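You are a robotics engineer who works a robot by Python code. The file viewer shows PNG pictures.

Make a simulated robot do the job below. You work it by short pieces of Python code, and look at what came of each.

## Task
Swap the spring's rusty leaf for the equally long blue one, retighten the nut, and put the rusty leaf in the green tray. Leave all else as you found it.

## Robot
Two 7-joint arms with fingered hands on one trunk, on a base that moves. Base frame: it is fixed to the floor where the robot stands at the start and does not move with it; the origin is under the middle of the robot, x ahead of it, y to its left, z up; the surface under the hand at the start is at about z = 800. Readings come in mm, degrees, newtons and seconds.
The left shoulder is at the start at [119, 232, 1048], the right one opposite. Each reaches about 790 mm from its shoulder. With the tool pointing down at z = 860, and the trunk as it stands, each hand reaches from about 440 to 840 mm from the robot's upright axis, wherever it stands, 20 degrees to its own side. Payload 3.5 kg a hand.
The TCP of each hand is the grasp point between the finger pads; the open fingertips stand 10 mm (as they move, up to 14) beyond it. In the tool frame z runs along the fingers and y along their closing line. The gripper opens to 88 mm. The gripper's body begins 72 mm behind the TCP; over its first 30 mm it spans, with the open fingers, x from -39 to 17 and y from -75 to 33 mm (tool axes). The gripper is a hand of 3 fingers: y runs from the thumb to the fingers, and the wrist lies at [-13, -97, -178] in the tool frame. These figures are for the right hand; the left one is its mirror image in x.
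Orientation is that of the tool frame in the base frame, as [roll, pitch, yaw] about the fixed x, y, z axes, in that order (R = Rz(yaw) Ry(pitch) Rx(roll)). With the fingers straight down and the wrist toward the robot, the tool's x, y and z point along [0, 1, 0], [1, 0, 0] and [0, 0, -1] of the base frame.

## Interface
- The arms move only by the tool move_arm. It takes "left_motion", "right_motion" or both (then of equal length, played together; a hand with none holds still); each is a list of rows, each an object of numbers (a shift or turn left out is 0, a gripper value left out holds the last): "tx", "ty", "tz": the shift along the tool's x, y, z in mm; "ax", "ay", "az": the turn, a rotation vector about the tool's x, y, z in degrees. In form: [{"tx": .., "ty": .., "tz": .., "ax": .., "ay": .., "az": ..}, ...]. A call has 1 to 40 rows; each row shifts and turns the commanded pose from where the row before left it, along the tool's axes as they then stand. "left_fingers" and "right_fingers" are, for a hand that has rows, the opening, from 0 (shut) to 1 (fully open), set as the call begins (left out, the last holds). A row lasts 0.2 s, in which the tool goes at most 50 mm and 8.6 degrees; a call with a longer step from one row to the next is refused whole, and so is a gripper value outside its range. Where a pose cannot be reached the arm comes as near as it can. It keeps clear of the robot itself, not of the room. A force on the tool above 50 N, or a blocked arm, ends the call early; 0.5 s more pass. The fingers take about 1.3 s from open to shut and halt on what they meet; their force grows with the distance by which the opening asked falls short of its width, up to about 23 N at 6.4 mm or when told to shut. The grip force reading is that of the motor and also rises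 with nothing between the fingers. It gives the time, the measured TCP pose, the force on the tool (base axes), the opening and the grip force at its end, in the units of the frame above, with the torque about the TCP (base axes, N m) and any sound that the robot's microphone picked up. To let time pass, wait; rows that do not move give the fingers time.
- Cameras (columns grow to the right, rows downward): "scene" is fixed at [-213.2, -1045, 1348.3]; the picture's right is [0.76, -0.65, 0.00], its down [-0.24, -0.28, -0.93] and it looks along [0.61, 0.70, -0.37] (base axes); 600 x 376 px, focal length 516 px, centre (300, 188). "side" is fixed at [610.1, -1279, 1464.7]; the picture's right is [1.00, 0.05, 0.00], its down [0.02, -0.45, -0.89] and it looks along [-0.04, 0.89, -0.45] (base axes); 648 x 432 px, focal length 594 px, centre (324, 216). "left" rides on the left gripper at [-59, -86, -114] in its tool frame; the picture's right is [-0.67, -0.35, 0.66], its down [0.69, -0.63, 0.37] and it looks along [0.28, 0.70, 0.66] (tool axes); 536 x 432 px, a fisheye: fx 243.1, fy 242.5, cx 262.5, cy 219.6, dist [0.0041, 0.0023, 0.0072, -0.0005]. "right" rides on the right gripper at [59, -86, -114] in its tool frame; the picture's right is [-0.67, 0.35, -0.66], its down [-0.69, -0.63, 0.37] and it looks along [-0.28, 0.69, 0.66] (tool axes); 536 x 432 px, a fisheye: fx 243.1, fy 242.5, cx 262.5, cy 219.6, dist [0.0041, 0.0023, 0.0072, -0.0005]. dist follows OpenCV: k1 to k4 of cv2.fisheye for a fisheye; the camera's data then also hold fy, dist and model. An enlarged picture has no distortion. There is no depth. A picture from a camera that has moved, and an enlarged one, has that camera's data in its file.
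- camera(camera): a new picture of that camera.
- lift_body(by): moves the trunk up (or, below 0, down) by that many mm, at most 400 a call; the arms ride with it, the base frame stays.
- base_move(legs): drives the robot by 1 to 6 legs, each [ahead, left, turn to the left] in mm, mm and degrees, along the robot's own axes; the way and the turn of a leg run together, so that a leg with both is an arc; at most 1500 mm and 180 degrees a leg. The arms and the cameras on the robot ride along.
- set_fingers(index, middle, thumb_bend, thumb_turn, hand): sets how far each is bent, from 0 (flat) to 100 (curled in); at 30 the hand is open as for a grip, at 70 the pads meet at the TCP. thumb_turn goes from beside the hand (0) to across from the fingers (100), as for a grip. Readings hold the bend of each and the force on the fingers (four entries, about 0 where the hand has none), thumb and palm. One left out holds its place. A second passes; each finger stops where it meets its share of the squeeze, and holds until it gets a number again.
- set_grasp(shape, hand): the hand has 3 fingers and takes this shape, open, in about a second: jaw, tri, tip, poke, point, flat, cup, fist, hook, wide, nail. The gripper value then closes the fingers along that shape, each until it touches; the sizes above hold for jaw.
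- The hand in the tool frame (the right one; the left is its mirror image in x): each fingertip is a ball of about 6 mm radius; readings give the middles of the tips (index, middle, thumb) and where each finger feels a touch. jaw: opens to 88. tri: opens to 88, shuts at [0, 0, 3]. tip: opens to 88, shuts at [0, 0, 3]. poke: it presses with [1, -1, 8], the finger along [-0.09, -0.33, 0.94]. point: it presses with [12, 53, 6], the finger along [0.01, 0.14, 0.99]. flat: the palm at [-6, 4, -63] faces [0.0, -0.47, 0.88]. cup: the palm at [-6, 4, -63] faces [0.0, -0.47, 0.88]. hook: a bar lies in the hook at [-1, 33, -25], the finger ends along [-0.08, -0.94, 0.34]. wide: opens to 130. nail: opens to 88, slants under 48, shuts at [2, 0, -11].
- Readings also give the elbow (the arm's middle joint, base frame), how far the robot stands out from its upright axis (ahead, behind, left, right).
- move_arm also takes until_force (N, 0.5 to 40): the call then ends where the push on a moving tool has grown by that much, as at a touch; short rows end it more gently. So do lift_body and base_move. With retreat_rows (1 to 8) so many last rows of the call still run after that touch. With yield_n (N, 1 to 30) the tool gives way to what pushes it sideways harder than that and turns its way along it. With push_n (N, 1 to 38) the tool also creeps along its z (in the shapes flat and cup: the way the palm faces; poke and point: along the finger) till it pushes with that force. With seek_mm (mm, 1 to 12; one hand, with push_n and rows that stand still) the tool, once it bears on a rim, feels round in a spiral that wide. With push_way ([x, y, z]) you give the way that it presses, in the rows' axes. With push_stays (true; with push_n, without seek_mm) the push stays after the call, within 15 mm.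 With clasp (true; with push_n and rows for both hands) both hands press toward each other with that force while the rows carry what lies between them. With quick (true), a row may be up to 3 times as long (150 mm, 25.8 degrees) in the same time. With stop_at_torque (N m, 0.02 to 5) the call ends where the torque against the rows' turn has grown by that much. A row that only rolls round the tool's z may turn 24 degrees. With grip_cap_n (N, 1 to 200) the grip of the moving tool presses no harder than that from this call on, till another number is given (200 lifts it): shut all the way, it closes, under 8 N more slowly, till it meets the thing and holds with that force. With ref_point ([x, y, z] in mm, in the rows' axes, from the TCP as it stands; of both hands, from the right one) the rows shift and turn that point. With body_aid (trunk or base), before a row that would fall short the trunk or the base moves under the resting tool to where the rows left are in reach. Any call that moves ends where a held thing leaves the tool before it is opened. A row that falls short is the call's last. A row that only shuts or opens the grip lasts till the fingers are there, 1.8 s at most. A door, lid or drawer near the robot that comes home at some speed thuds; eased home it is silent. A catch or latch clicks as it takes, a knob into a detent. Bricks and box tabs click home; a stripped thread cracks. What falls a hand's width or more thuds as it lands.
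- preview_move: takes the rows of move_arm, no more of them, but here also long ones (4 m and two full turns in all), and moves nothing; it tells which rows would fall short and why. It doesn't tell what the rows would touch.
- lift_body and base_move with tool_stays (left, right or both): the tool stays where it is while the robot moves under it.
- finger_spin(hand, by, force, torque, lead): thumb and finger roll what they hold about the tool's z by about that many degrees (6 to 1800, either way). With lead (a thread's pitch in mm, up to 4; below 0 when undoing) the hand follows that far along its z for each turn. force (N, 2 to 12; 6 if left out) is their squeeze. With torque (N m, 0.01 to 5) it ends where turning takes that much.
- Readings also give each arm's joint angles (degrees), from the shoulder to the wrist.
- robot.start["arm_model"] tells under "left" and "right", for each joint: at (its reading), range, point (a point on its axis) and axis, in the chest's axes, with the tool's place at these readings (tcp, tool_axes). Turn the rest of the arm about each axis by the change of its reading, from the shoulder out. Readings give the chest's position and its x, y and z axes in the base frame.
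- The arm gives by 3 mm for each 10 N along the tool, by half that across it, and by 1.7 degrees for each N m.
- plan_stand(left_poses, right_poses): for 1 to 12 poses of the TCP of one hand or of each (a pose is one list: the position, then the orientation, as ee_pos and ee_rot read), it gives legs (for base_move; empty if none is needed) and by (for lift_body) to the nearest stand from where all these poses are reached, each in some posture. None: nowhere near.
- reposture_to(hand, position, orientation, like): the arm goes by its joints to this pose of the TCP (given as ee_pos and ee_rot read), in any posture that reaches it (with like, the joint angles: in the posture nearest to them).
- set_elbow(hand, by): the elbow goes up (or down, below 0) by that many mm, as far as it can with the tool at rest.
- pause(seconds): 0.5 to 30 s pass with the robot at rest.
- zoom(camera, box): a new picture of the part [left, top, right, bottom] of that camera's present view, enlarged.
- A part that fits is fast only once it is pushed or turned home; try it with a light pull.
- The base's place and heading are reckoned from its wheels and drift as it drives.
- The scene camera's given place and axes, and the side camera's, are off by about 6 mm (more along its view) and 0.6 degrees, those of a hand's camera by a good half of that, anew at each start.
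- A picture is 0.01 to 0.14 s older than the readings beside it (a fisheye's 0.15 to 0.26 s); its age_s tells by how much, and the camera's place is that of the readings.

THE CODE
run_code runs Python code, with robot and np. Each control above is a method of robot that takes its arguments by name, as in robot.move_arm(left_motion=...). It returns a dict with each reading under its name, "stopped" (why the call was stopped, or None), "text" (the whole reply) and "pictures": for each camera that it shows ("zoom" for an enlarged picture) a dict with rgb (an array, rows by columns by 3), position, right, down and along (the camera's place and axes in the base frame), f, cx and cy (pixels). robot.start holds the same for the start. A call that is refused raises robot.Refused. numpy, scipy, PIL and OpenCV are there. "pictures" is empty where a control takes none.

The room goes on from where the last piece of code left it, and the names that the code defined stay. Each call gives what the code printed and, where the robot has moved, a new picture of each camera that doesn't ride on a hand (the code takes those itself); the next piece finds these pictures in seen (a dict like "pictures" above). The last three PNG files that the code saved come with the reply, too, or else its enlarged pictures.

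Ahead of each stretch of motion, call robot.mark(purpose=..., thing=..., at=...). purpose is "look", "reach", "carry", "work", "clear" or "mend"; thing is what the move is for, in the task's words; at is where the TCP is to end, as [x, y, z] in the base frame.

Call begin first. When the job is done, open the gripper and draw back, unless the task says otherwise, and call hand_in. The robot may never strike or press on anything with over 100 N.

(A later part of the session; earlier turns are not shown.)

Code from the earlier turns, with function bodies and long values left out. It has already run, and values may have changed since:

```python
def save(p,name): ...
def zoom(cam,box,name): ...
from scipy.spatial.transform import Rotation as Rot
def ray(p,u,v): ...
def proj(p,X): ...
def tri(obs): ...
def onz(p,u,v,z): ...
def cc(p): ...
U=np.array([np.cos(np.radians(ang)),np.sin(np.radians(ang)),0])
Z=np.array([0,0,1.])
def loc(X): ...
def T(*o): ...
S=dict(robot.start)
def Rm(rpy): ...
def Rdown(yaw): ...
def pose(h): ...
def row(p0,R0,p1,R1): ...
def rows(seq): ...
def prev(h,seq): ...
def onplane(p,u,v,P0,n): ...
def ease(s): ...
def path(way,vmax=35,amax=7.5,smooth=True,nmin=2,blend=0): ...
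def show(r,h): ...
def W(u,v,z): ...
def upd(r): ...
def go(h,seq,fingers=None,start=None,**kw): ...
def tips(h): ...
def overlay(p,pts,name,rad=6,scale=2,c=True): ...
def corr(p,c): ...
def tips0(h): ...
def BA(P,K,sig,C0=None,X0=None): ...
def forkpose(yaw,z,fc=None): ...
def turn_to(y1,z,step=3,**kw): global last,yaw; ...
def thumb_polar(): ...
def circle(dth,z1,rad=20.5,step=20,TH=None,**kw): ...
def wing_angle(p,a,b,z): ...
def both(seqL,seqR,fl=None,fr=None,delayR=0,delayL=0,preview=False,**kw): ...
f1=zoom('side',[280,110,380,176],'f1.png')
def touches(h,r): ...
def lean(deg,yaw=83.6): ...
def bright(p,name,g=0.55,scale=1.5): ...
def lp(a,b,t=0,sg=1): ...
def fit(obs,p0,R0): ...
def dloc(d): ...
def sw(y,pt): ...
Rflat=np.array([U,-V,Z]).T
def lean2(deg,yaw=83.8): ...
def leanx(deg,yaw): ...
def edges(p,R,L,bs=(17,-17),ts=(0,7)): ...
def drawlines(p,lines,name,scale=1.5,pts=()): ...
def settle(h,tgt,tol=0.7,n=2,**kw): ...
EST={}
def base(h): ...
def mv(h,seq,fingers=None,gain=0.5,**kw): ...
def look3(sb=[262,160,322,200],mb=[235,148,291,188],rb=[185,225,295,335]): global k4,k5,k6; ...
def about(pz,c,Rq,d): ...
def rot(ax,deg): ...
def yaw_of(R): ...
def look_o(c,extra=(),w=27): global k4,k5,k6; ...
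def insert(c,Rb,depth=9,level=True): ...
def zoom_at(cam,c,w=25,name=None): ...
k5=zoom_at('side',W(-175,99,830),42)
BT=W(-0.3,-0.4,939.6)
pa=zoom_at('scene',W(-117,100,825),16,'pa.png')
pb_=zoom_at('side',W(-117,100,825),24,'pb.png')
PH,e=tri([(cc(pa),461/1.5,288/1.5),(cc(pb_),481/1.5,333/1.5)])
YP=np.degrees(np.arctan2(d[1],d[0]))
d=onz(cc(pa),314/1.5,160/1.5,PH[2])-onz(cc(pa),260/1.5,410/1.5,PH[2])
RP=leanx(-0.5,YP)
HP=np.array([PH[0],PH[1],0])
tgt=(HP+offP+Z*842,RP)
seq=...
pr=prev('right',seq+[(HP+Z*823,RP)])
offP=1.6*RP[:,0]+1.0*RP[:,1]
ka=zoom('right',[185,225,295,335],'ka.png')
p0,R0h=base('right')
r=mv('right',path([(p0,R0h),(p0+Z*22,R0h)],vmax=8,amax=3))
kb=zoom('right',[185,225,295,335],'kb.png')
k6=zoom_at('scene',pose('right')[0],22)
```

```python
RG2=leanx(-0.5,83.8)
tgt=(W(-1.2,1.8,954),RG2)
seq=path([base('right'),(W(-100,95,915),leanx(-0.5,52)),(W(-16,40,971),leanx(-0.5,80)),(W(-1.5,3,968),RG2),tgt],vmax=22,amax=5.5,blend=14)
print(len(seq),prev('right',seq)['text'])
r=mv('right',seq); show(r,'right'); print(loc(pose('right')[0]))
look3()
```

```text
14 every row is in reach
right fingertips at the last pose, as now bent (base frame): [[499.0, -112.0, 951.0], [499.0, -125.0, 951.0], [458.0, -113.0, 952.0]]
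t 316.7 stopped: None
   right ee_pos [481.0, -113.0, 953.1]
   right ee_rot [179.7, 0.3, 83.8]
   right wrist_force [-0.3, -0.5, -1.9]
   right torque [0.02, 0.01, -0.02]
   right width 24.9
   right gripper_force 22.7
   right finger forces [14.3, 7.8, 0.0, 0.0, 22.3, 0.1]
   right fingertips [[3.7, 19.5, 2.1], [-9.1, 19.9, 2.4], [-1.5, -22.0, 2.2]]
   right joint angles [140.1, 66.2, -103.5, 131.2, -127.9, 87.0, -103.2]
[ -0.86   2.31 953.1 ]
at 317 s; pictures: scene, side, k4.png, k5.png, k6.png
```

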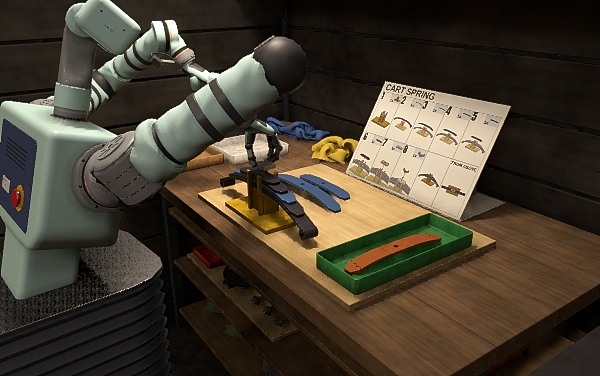

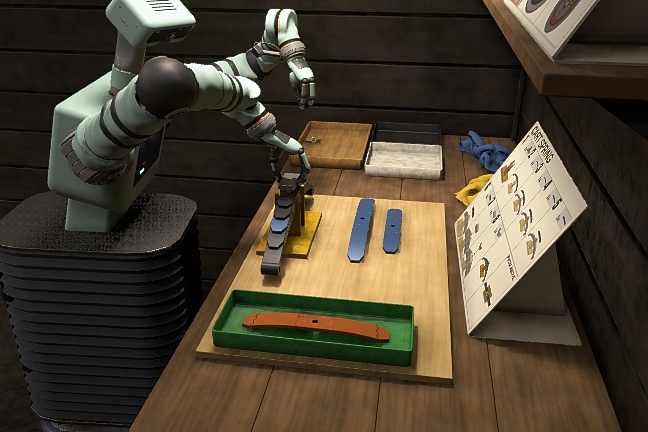

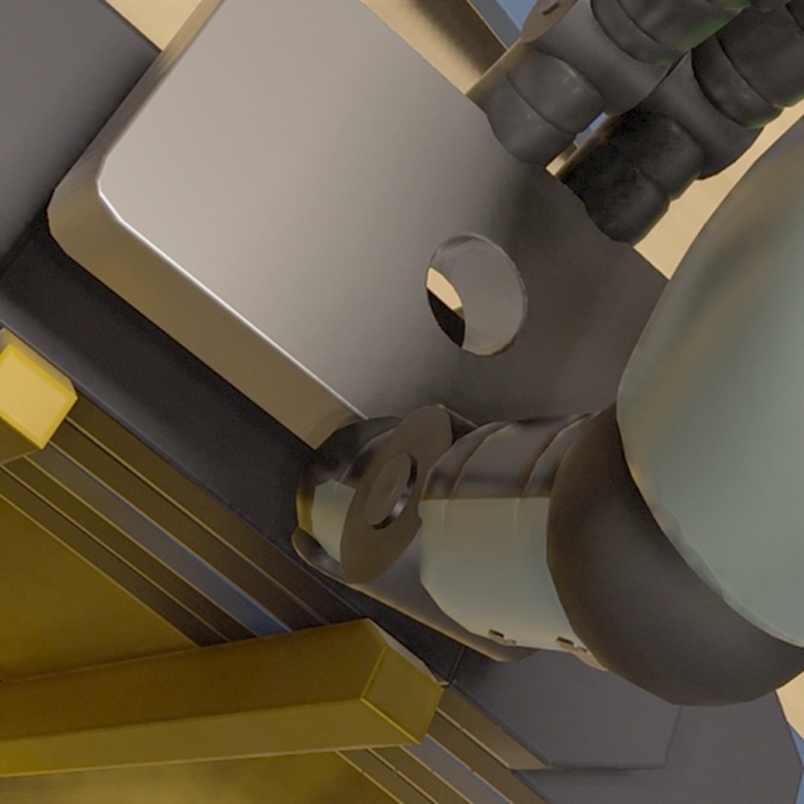

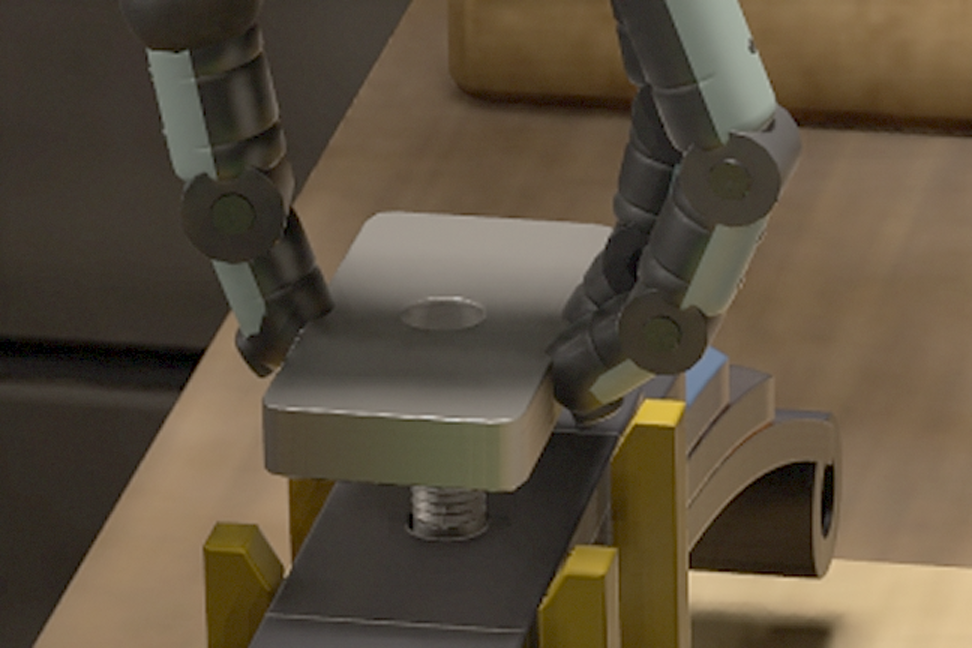

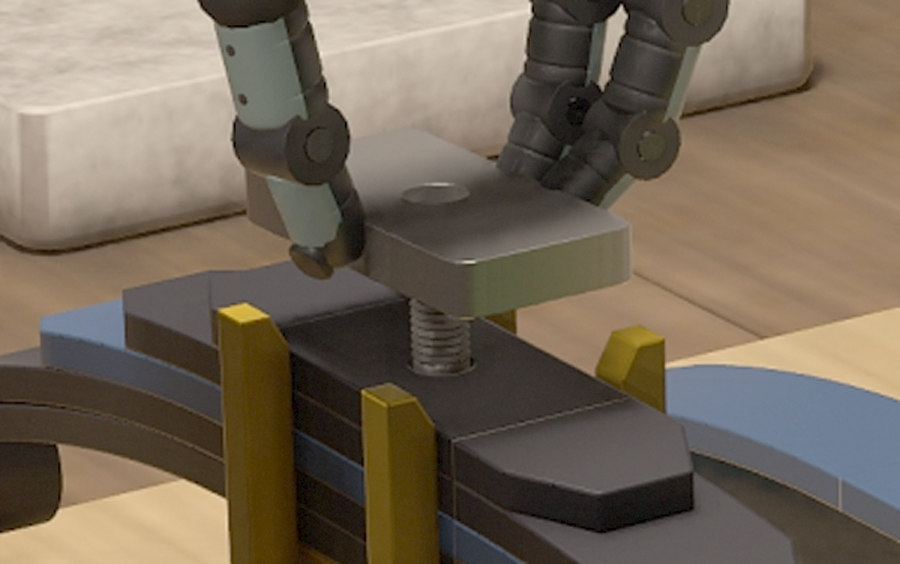

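```python
hp,e=tri([(cc(k5),443/1.5,313/1.5),(cc(k6),435/1.5,194/1.5)]); print(loc(hp),e)
bf,e2=tri([(cc(k5),449/1.5,523/1.5),(cc(k6),441/1.5,366/1.5)]); print('bolt foot',loc(bf),e2)
c=hp-10*Z
if e.max()<1 and np.linalg.norm((BT-c)[:2])<3:
    r=insert(c,rot(U,1.5)@Rflat,depth=10); look3()
```

```text
[ -0.51  -0.16 951.95] [0.03 0.03]
bolt foot [ -0.65  -0.22 921.33] [0.02 0.02]
shift [ 0.21 -0.24  0.  ] turn [-0.13 -1.19  0.  ] gap 2.351697818052685
t 321.5 stopped: None
   right ee_pos [478.5, -112.8, 941.0]
   right ee_rot [178.0, 0.2, 84.2]
   right wrist_force [2.4, 0.7, -1.6]
   right torque [0.0, -0.01, -0.04]
   right width 24.9
   right gripper_force 23.2
   right finger forces [14.9, 8.6, 0.0, 0.0, 21.4, 0.0]
   right fingertips [[3.7, 19.5, 2.1], [-9.1, 19.9, 2.4], [-1.5, -22.0, 2.2]]
   right joint angles [139.0, 65.6, -104.4, 133.2, -132.1, 87.0, -99.9]
[ -0.93  -0.2  941.  ] [ -0.64   1.83 941.15]
at 322 s; pictures: scene, side, k4.png, k5.png, k6.png
```

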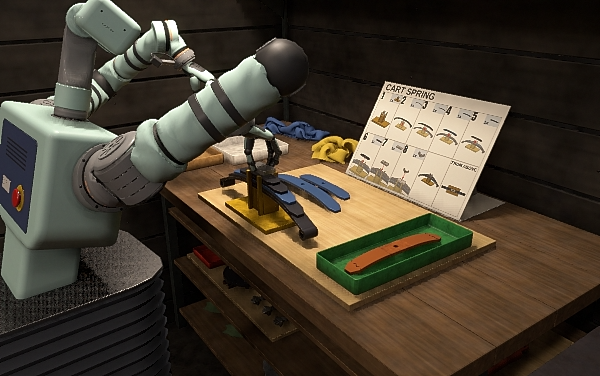

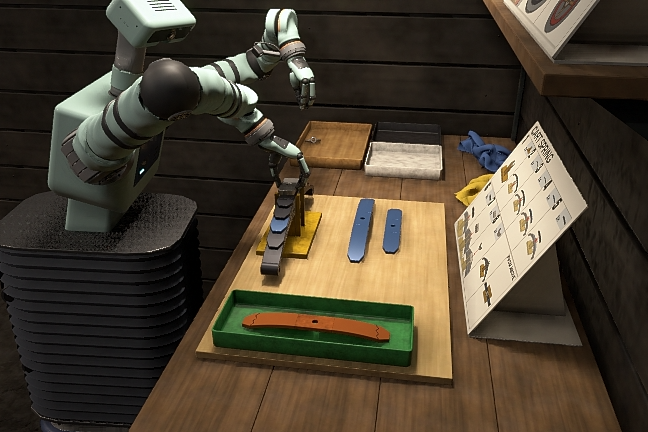

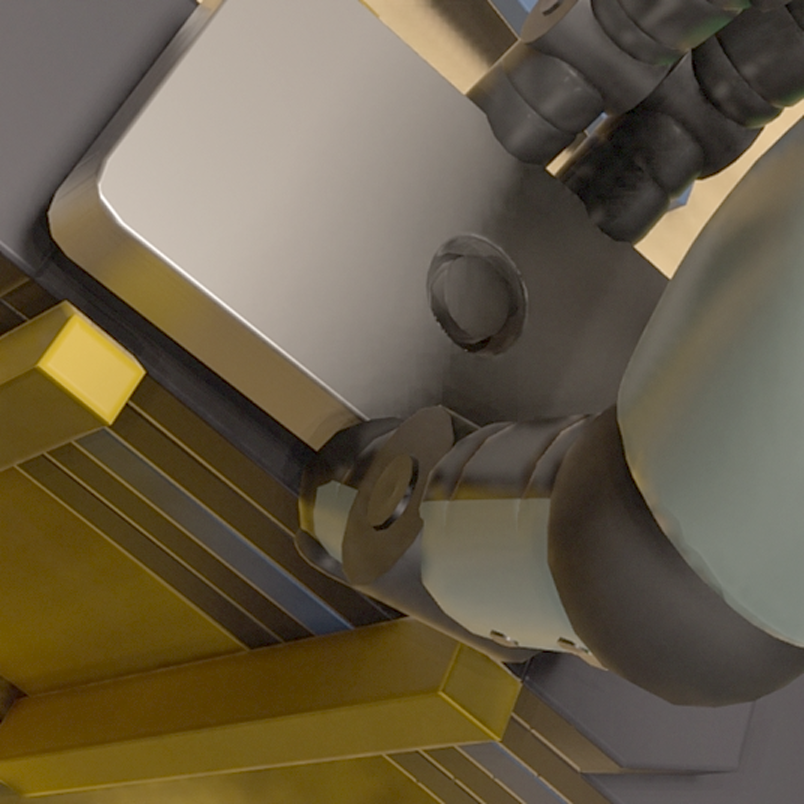

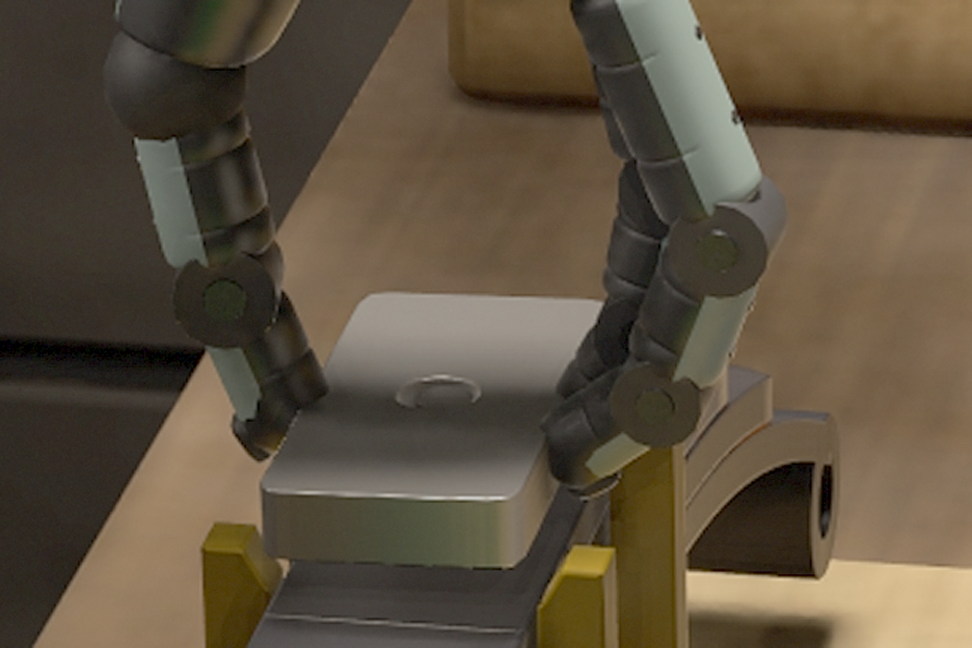

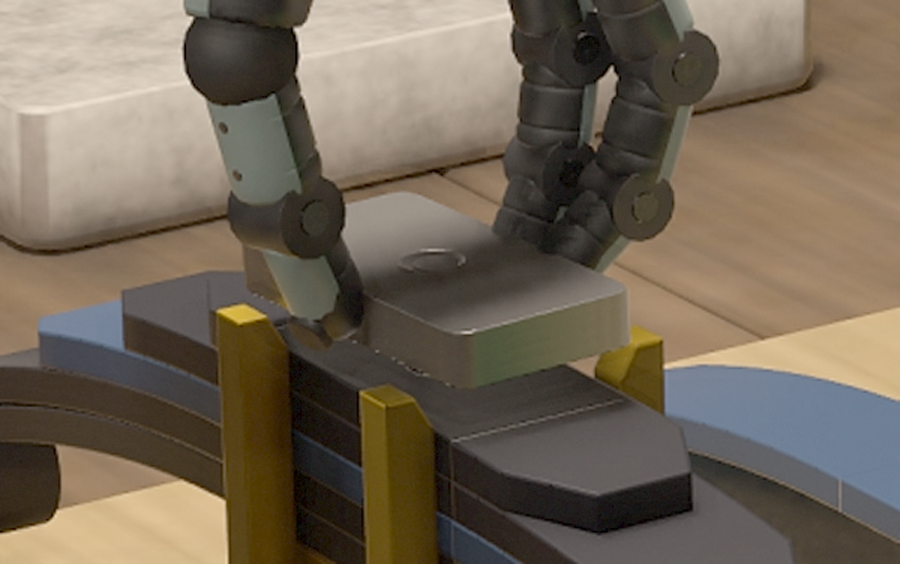

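```python
p0,R0h=pose('right'); EST['right']=(p0,R0h)
tgt=(W(-0.9,1.0,932),rot(U,0.8)@rot(Z,-0.3)@R0h)
r=mv('right',path([(p0,R0h),tgt],vmax=3),until_force=4); print(r['stopped'],loc(pose('right')[0]),r['right_wrist_force'])
robot.mark(purpose='clear',thing='the plate',at=(p0+Z*42).tolist())
r=upd(robot.move_arm(right_motion=[dict(tz=0.4),{}],right_fingers=50/88)); print(r['right_width'],r['right_finger forces'],r['stopped'])
k6=zoom('scene',[225,155,305,205],'k6.png'); k6['cam']='scene'; bright(k6,'k6.png')
f4=zoom('side',[303,133,327,149],'f4.png'); f4['cam']='side'; bright(f4,'f4.png')
f5=zoom('scene',[150,120,240,176],'f5.png'); f5['cam']='scene'; bright(f5,'f5.png')
```

```text
None [ -1.63   3.5  930.8 ] [-0.3, 0.3, -0.3]
50.7 [0.1, 0.0, 0.1, 0.0, 0.1, 0.0] None
at 329 s; pictures: scene, side, k6.png, f4.png, f5.png
```

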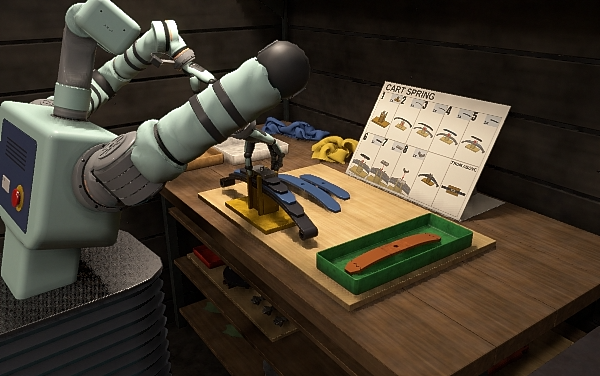

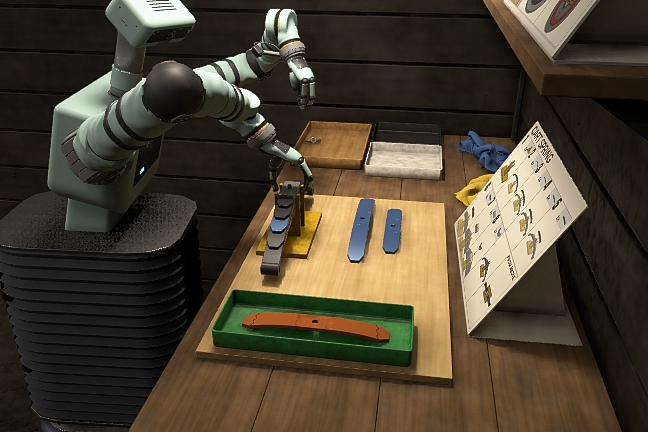

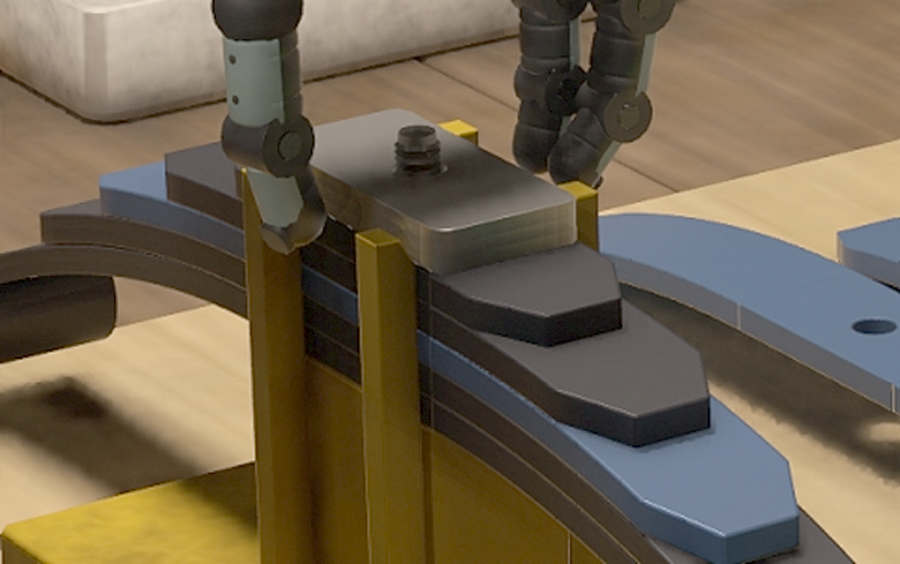

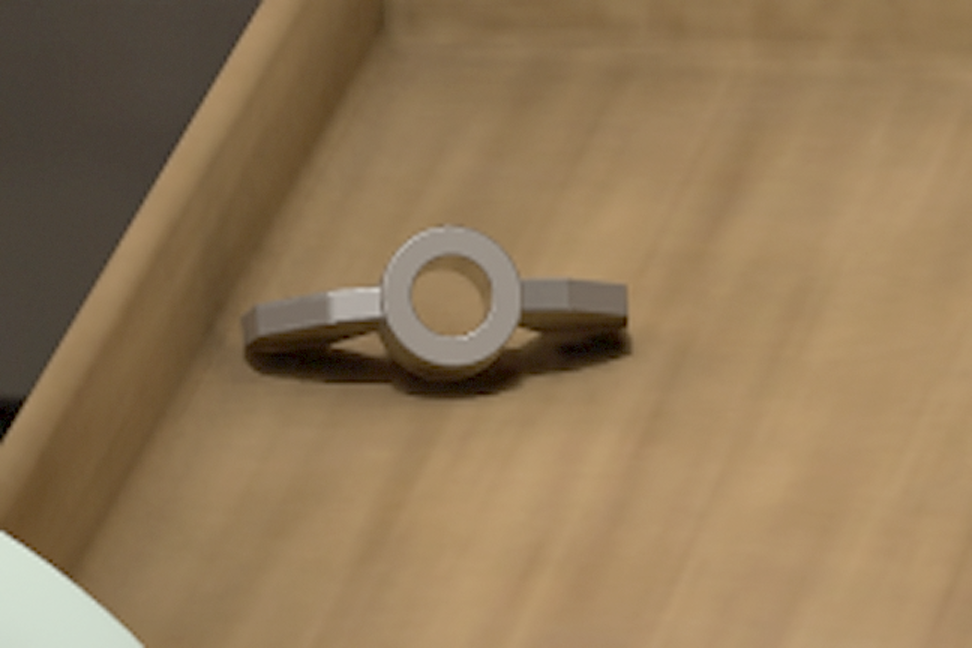

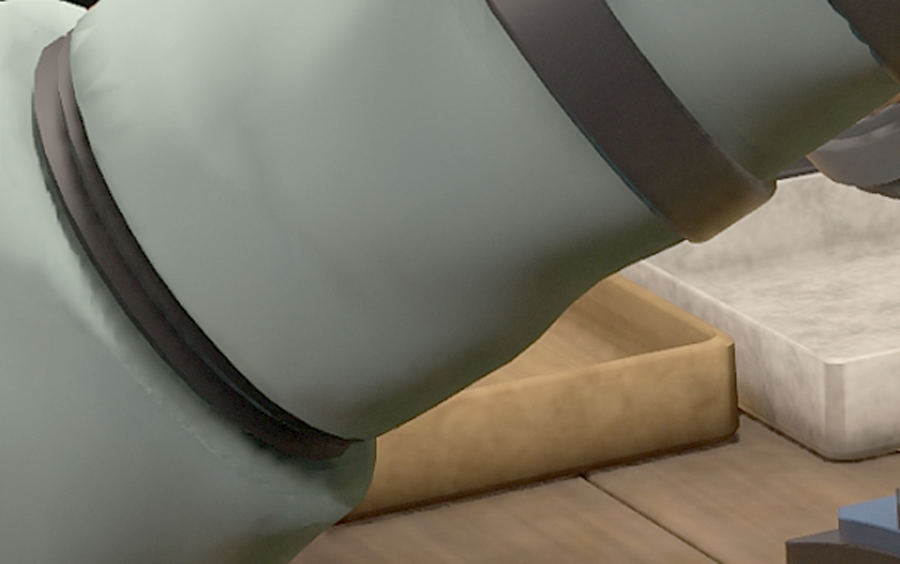

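```python
tz=zoom('side',[285,115,380,178],'tz.png'); tz['cam']='side'; bright(tz,'tz.png')
for z in(812,815,818): print(z,onz(cc(f4),451/1.5,295/1.5,z))
print('size',f4['f']*19/(139/1.5))
print('tray corner', tri([(cc(f1),527,388),(cc(f5),734/1.5,440/1.5)]), tri([(cc(f1),528,326),(cc(f5),727/1.5,340/1.5)]))
for u,v in[(65,294),(528,326),(597,95),(192,76)]: print(onz(cc(f1),u,v,833))
```

```text
812 [487.55 528.54 812.  ]
815 [488.12 520.2  815.  ]
818 [488.7  511.85 818.  ]
size 1946.8780575539565
tray corner (array([639.99, 314.59, 798.81]), array([1.23, 1.23])) (array([639.61, 313.51, 831.1 ]), array([0.79, 0.79]))
[431.49 336.75 833.  ]
[639.51 306.57 833.  ]
[677.25 629.54 833.  ]
[466.45 652.35 833.  ]
at 331 s; pictures: tz.png
```

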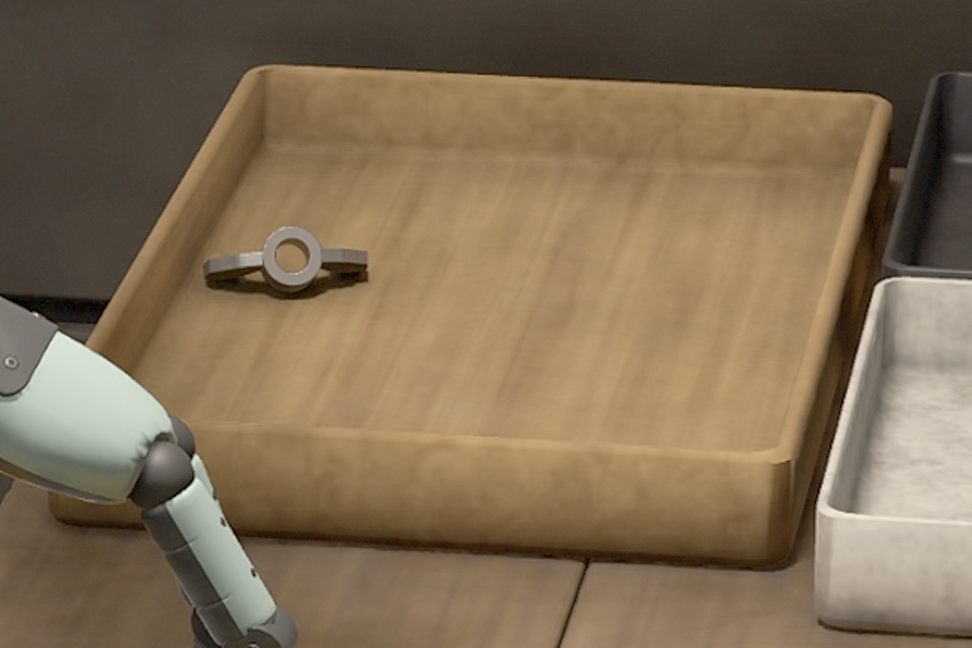

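```python
print(S.keys())
print(pose('left'),pose('right'))
```

```text
dict_keys(['stopped', 'text', 'time', 'left_ee_pos', 'left_ee_rot', 'left_wrist_force', 'left_torque', 'left_width', 'left_gripper_force', 'left_shape', 'left_bend', 'left_finger forces', 'left_fingertips', 'left_joint angles', 'left_elbow', 'right_ee_pos', 'right_ee_rot', 'right_wrist_force', 'right_torque', 'right_width', 'right_gripper_force', 'right_shape', 'right_bend', 'right_finger forces', 'right_fingertips', 'right_joint angles', 'right_elbow', 'trunk travel left (down, up)', 'robot x, y, heading', 'stands out', 'chest position', 'chest axes', 'pictures', 'arm_model', "left joints allow a turn about the tool's z of", 'left_touch', 'left_mean force', 'right_mean force', "right joints allow a turn about the tool's z of", 'heard', 'stopped in row 16 (left hand)', 'right_touch', 'stopped in row 10 (right hand)', 'stopped in row 9 (right hand)'])
(array([ 487.6,  141.6, 1038.6]), array([[ 0.75,  0.66,  0.  ],
       [ 0.66, -0.75, -0.  ],
       [ 0.  ,  0.01, -1.  ]])) (array([ 480.8, -113.3,  932.3]), array([[ 0.11,  0.99,  0.02],
       [ 0.99, -0.11, -0.01],
       [-0.01,  0.02, -1.  ]]))
at 331 s; pictures: none, as the robot has not moved
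```

```python
pl=robot.camera(camera='left')['pictures']['left']; pl['cam']='left'; bright(pl,'l.png',scale=2)
ps=zoom('side',[290,120,350,160],'s.png'); ps['cam']='side'; bright(ps,'s.png')
pc=robot.camera(camera='scene')['pictures']['scene']; pc['cam']='scene'; bright(pc,'c.png',scale=2)
print(proj(cc(pc),[488,520,815]), proj(cc(pl),[488,520,815]))
print(S['chest position'],S['trunk travel left (down, up)'],S['stands out'])
```

```text
[150.18 153.75] [316.96 525.5 ]
[59.3, 0.5, 1035.6] [-123.0, 332.0] [537.0, 238.0, 523.0, 448.0]
at 334 s; pictures: l.png, s.png, c.png
```

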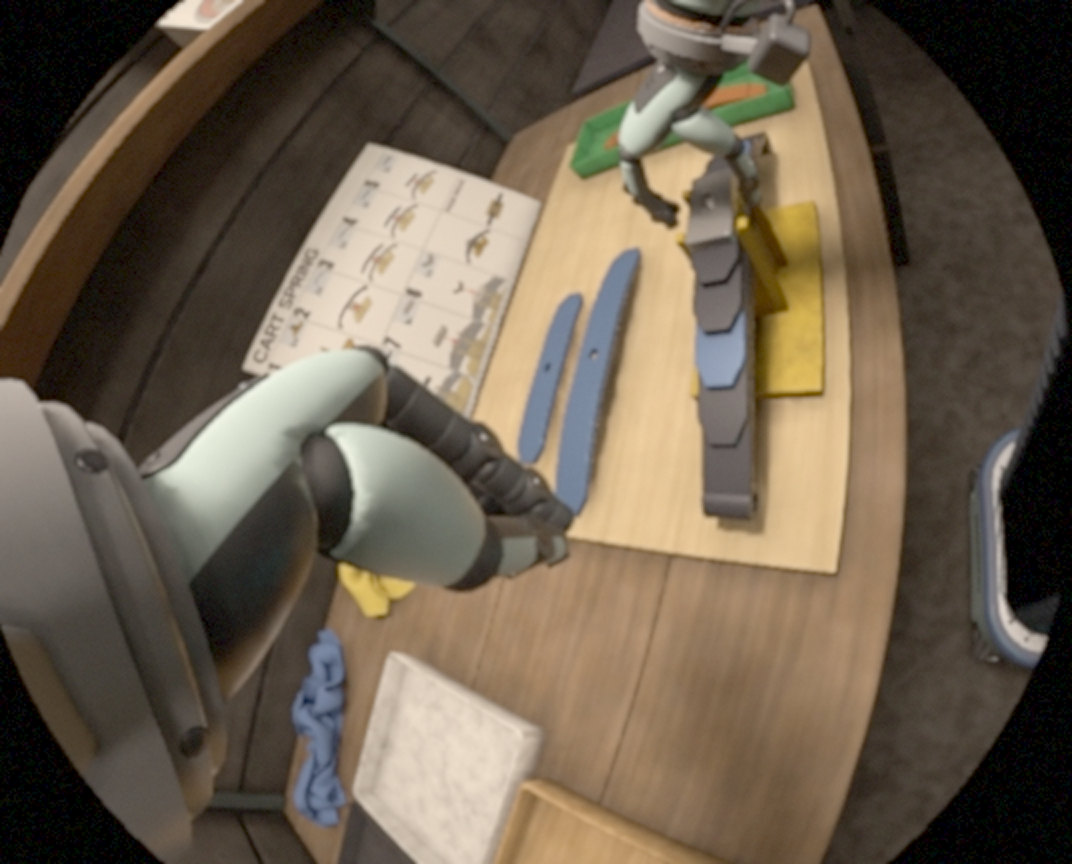

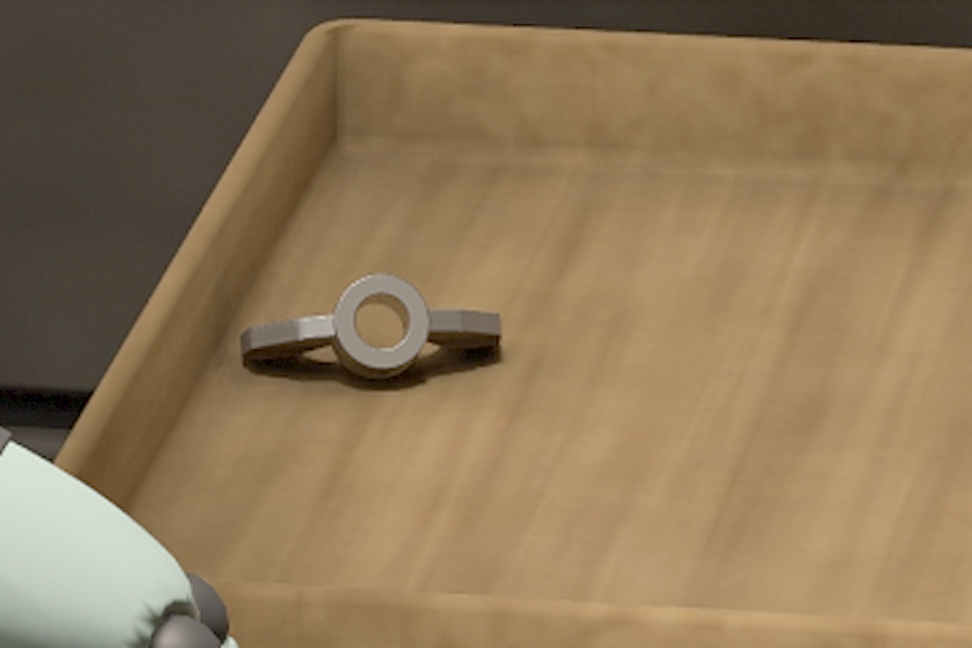

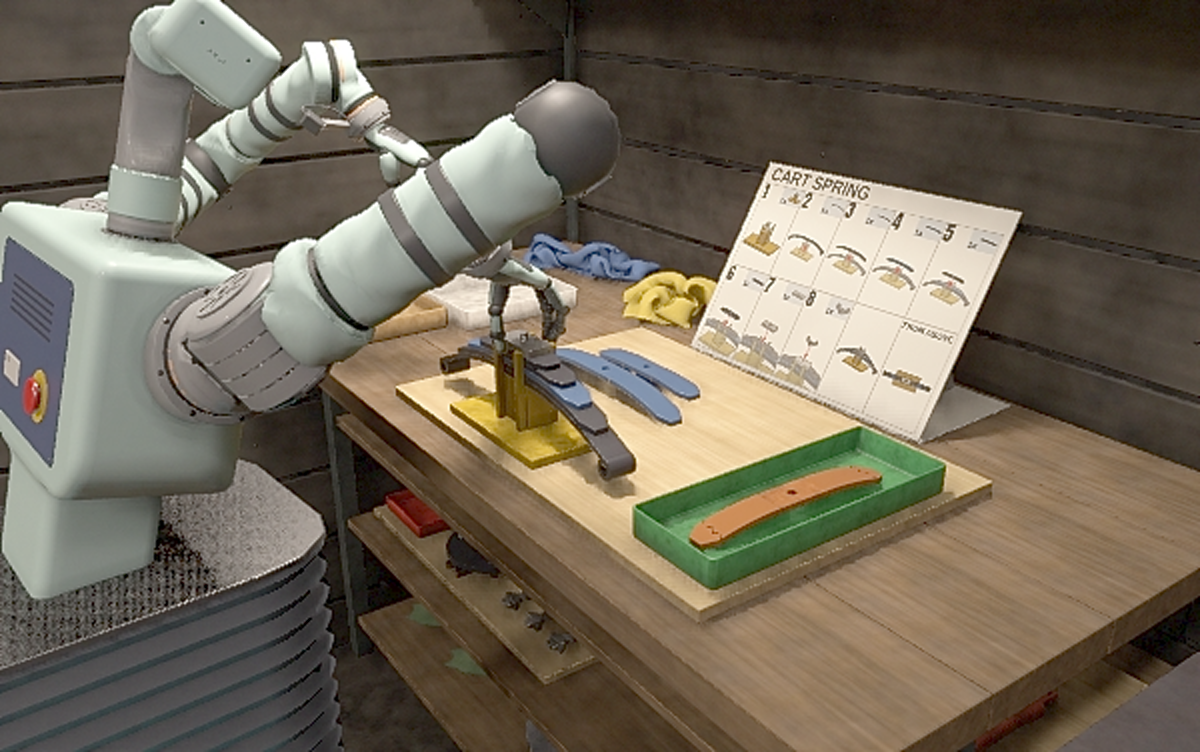

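```python
pR,RR=pose('right'); pL,RL=pose('left')
seqR=path([(pR,RR),(pR+[0,0,70],RR),(np.array([440,-290,1150.]),Rdown(90))],vmax=35,blend=20)
tgtL=(np.array([538,530,872.]),Rdown(90))
seqL=path([(pL,RL),(np.array([530,450,960.]),Rdown(85)),tgtL],vmax=40,blend=30)
print(len(seqL),len(seqR))
print(both(seqL,seqR,preview=True)['text'])
# continue preview: down to roll, then yaw to 0 for the wing pinch
ext=seqL+[(np.array([538,530,826.]),Rdown(90)),(np.array([538,495,826.]),Rdown(90)),(np.array([520,495,870.]),Rdown(45)),(np.array([503,500,860.]),Rdown(0)),(np.array([503,500,820.]),Rdown(0))]
print(prev('left',ext)['text'])
for s in seqR[:6]: print(s[0].round(1))
```

```text
15 12
every row is in reach
left fingertips at the last pose, as now bent (base frame): [[542.0, 523.0, 870.0], [542.0, 537.0, 870.0], [537.0, 529.0, 871.0]]
right fingertips at the last pose, as now bent (base frame): [[471.0, -286.0, 1144.0], [471.0, -301.0, 1145.0], [408.0, -291.0, 1145.0]]
every row is in reach
left fingertips at the last pose, as now bent (base frame): [[500.0, 496.0, 818.0], [514.0, 496.0, 818.0], [506.0, 501.0, 819.0]]
[ 480.8 -113.3  937.9]
[ 480.8 -113.3  954.8]
[ 480.8 -113.4  982.9]
[ 478.2 -124.7 1011.1]
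[ 472.4 -149.7 1032.7]
[ 466.5 -175.2 1054. ]
at 336 s; pictures: scene, side
```

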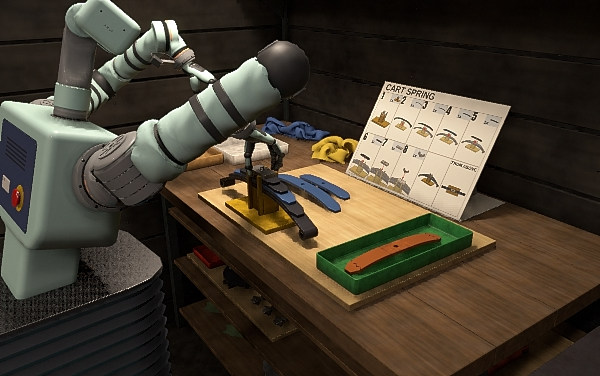

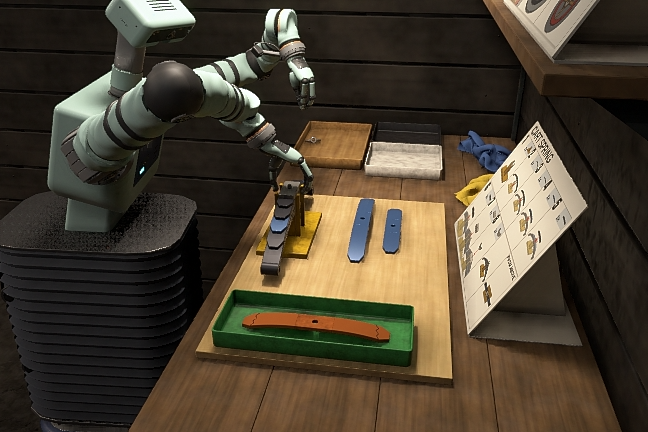

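```python
robot.mark(purpose='mend',thing='the nut',at=[538,530,872])
r=both(seqL,seqR,fl=1.0)
EST['left']=pose('left'); EST['right']=pose('right')
show(r,'left'); show(r,'right'); print(r.get('heard'))
pl=robot.camera(camera='left')['pictures']['left']; pl['cam']='left'; bright(pl,'l.png',scale=2)
uv=proj(cc(pl),[488,525,812]); print(uv)
zl=zoom('left',[uv[0]-65,uv[1]-65,uv[0]+65,uv[1]+65],'zl.png'); zl['cam']='left'; bright(zl,'zl.png',scale=2)
zs=zoom('side',[297,118,345,150],'zs.png'); zs['cam']='side'; bright(zs,'zs.png')
```

```text
t 340.5 stopped: None
   left ee_pos [539.2, 527.1, 872.5]
   left ee_rot [-179.9, 0.1, 89.8]
   left wrist_force [0.0, -0.1, 0.6]
   left torque [0.01, 0.02, -0.01]
   left width 81.1
   left gripper_force 0.2
   left finger forces [0.1, 0.1, 0.0, 0.0, 0.0, 0.0]
   left fingertips [[-6.2, 48.6, 1.4], [9.8, 50.7, 2.1], [-0.3, -50.4, 0.7]]
   left joint angles [32.2, 108.8, -28.2, 92.1, 117.8, -46.0, 15.5]
t 340.5 stopped: None
   right ee_pos [441.5, -290.0, 1149.2]
   right ee_rot [-179.7, -0.4, 90.0]
   right wrist_force [1.2, -0.1, 0.8]
   right torque [0.04, -0.02, -0.02]
   right width 50.7
   right gripper_force 0.1
   right finger forces [0.0, 0.0, 0.0, 0.1, 0.0, 0.1]
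   right fingertips [[5.5, 31.1, 3.8], [-9.9, 30.9, 2.9], [0.3, -31.4, 2.6]]
   right joint angles [153.9, 100.5, -89.5, 115.4, -113.2, 113.0, -169.6]
None
[353.1  334.97]
at 342 s; pictures: scene, side, l.png, zl.png, zs.png
```

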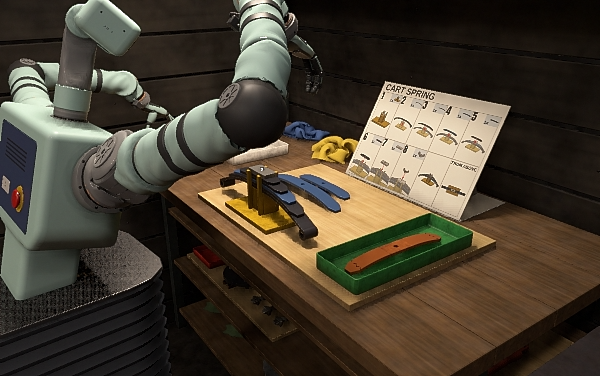

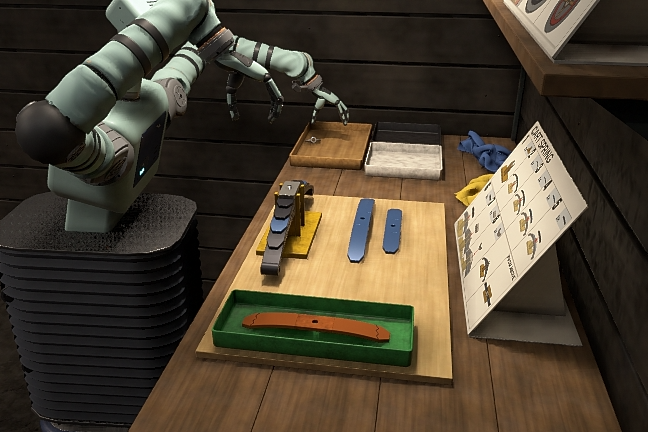

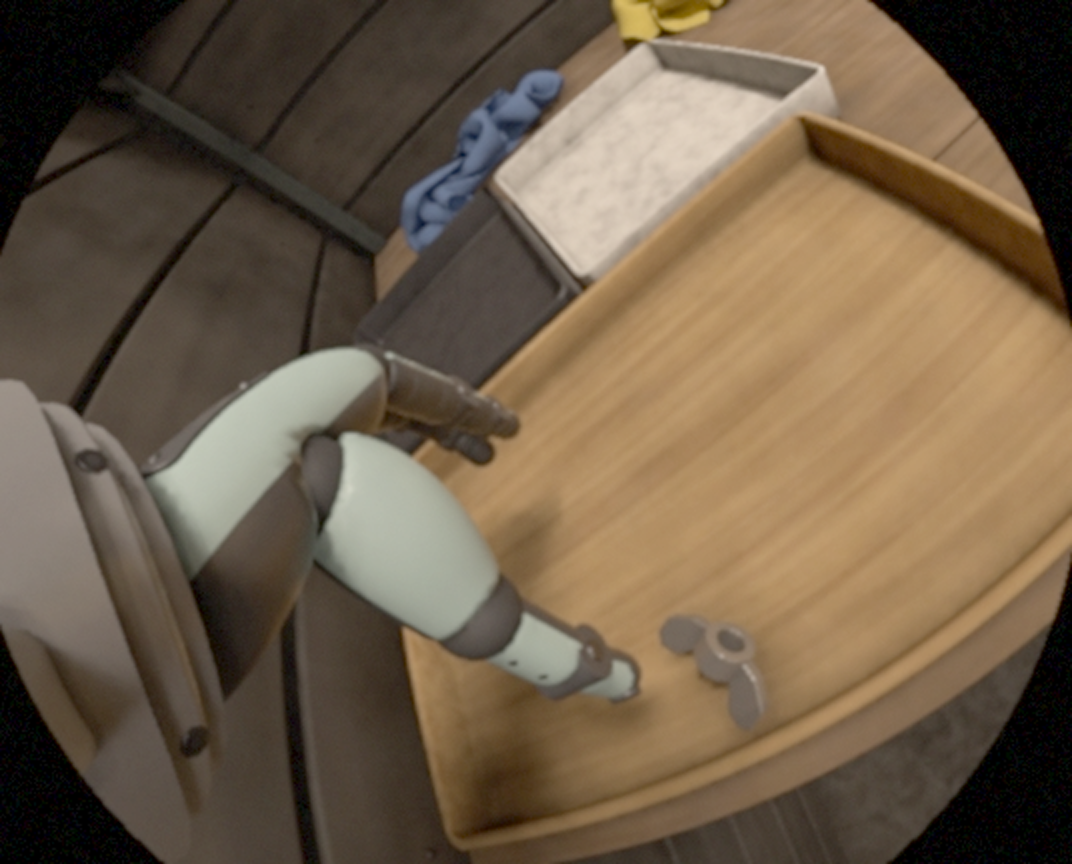

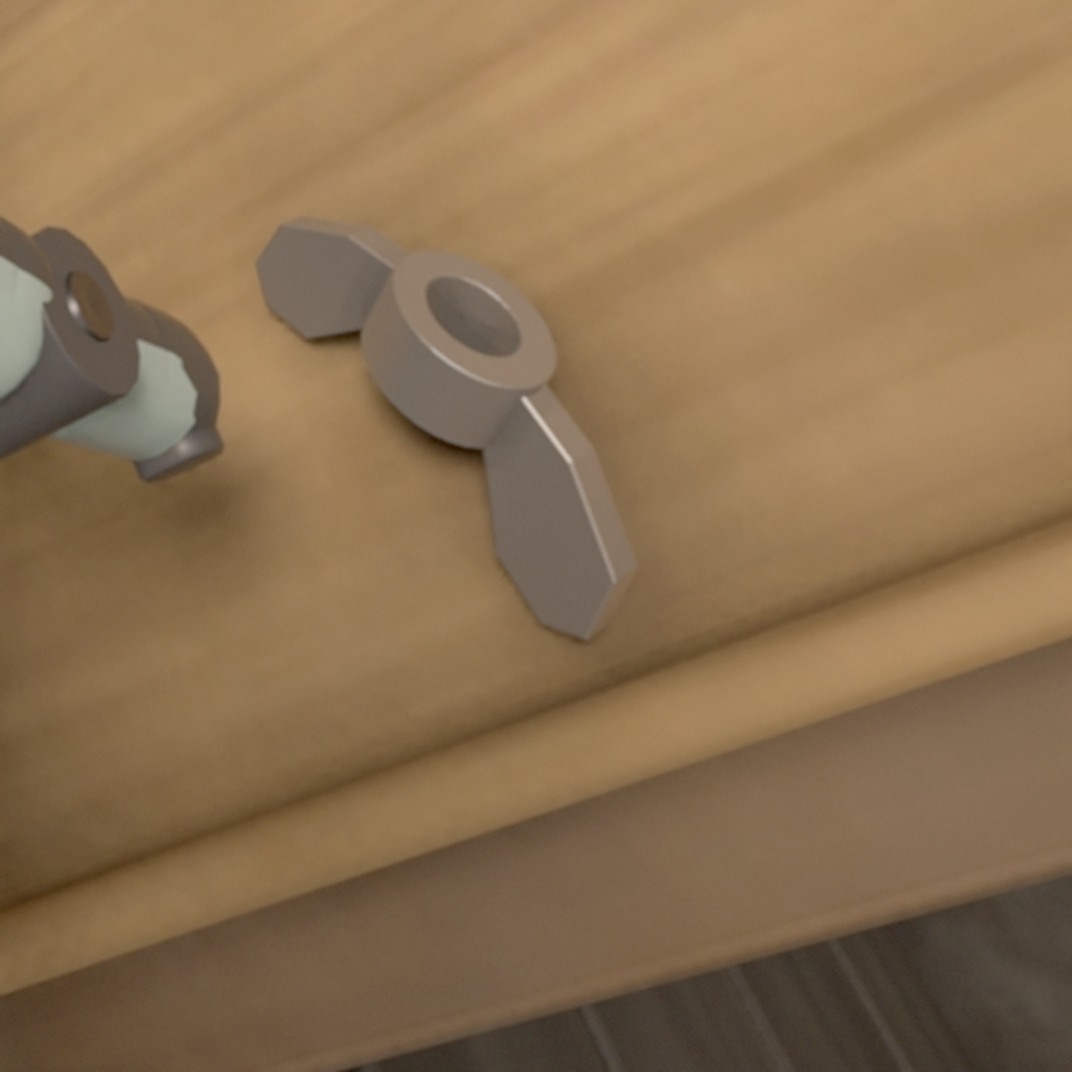

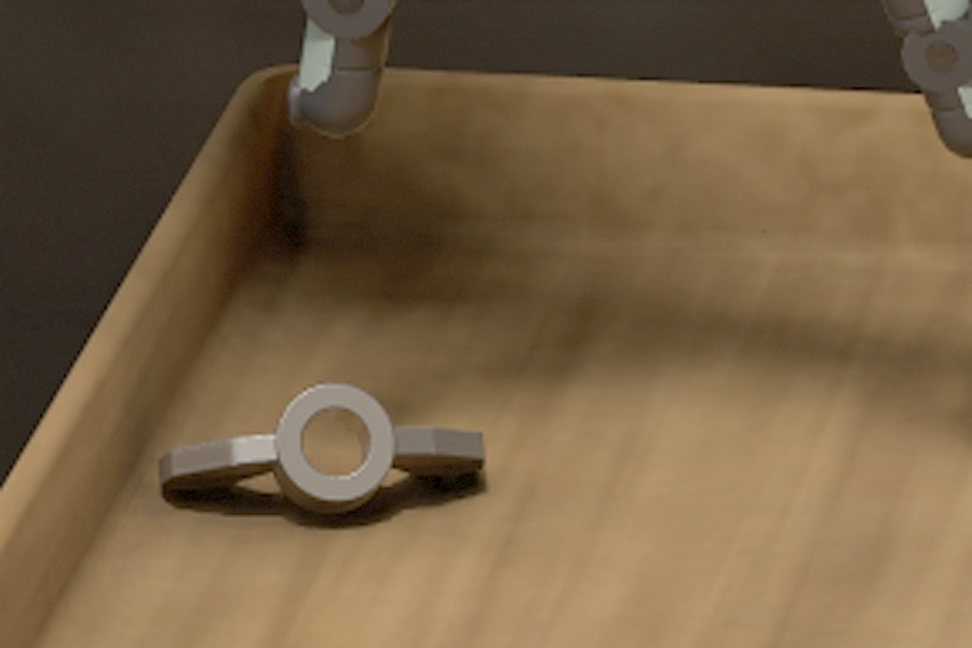

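```python
from scipy.optimize import least_squares
q=cc(zl); qs=cc(zs)
h2=lambda a:(np.array(a,float)+.5)/2-.5
h15=lambda a:(np.array(a,float)+.5)/1.5-.5
near=[(571,461),(617,583),(586,638),(543,624),(497,557)]
far=[(348,236),(281,224),(256,263),(269,310),(307,339)]
rim=[(393,285),(403,262),(430,252),(470,259),(510,283),(545,323),(556,357),(545,384),(510,390),(465,375),(420,338),(400,306)]
toprim=[(361,345),(370,378),(400,414),(440,439),(470,447)]
rimS=[(275,441),(394,441),(334,383),(334,501),(292,399),(376,399),(292,483),(376,483)]
def circ_res(q,c,Rn,rad,h,pts):
    a=np.radians(np.arange(0,360,1.)); P=[c+Rn@np.array([rad*np.cos(t),rad*np.sin(t),h]) for t in a]
    uv=np.array([proj(q,X) for X in P]); out=[]
    ctr=uv.mean(0)
    for p in pts:
        d=np.linalg.norm(uv-p,axis=1); i=d.argmin(); t=uv[(i+1)%360]-uv[i-1]; n=np.array([t[1],-t[0]]); n/=np.linalg.norm(n)
        out.append((p-uv[i])@n)
    return out
def res(x):
    c=x[:3]; Rn=Rot.from_rotvec(x[3:6]).as_matrix(); rad=x[6]; H=x[7]; V_=x[8:].reshape(5,2); o=[]
    for (r_,h_),a,b in zip(V_,near,far):
        o+=list(proj(q,c+Rn@[-r_,-2.5,h_])-h2(a)); o+=list(proj(q,c+Rn@[r_,-2.5,h_])-h2(b))
    o+=circ_res(q,c,Rn,rad,0,[h2(p) for p in rim]); o+=circ_res(q,c,Rn,rad,H,[h2(p) for p in toprim])
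    o+=list(0.25*(proj(qs,c)-h15((334.5,442))))
    o+=[(rad-9.5)*3]
    return np.array(o)
x0=np.r_[488,520,815,np.radians(-118),0,0,9.5,11,np.array([[16,5],[25,15],[25,21],[20,24],[13,20]]).ravel()]
s=least_squares(res,x0); x=s.x
cN=x[:3]; RN=Rot.from_rotvec(x[3:6]).as_matrix()
print('c',cN.round(1),'rad,H',x[6:8].round(2)); print(RN.round(3)); print(x[8:].reshape(5,2).round(1)); print('rms',np.sqrt(np.mean(s.fun**2)),s.fun[-3:])
print('tilt',np.degrees(np.arcsin(-RN[2,2])))
WV=x[8:].reshape(5,2)
low=cN+RN@[0,9.5,x[7]]; print('hub floor contact',low.round(1),[ (cN+RN@[sg*WV[3,0],2.5,WV[3,1]]).round(1) for sg in(-1,1)])
th=tips('left')[2]; print('thumb',th, 'left px',(proj(q,th)+.5)*2-.5,'side px',(proj(qs,th)+.5)*1.5-.5)
# wall foot
for p in [(300,800),(600,680),(1000,535)]: print('wall foot',onz(q,*h2(p),low[2]).round(1))
```

```text
c [489.6 510.7 818.7] rad,H [ 9.83 22.97]
[[ 0.98  0.08 -0.2 ]
 [ 0.21 -0.42  0.88]
 [-0.01 -0.91 -0.42]]
[[16.   2.9]
 [25.   9.9]
 [25.7 18.2]
 [21.8 22.1]
 [15.2 20.4]]
rms 3.401346792204481 [ 1.   -0.26  1.  ]
tilt 25.091585983686542
hub floor contact [485.8 527.1 800.3] [array([464.1, 524.5, 807.3]), array([506.8, 533.9, 806.8])]
thumb [488.8  526.97 871.89] left px [147.67 385.68] side px [338.37  82.49]
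wall foot [461.2 569.7 800.3]
wall foot [457.4 527.8 800.3]
wall foot [452.3 483.8 800.3]
at 342 s; pictures: none, as the robot has not moved
```

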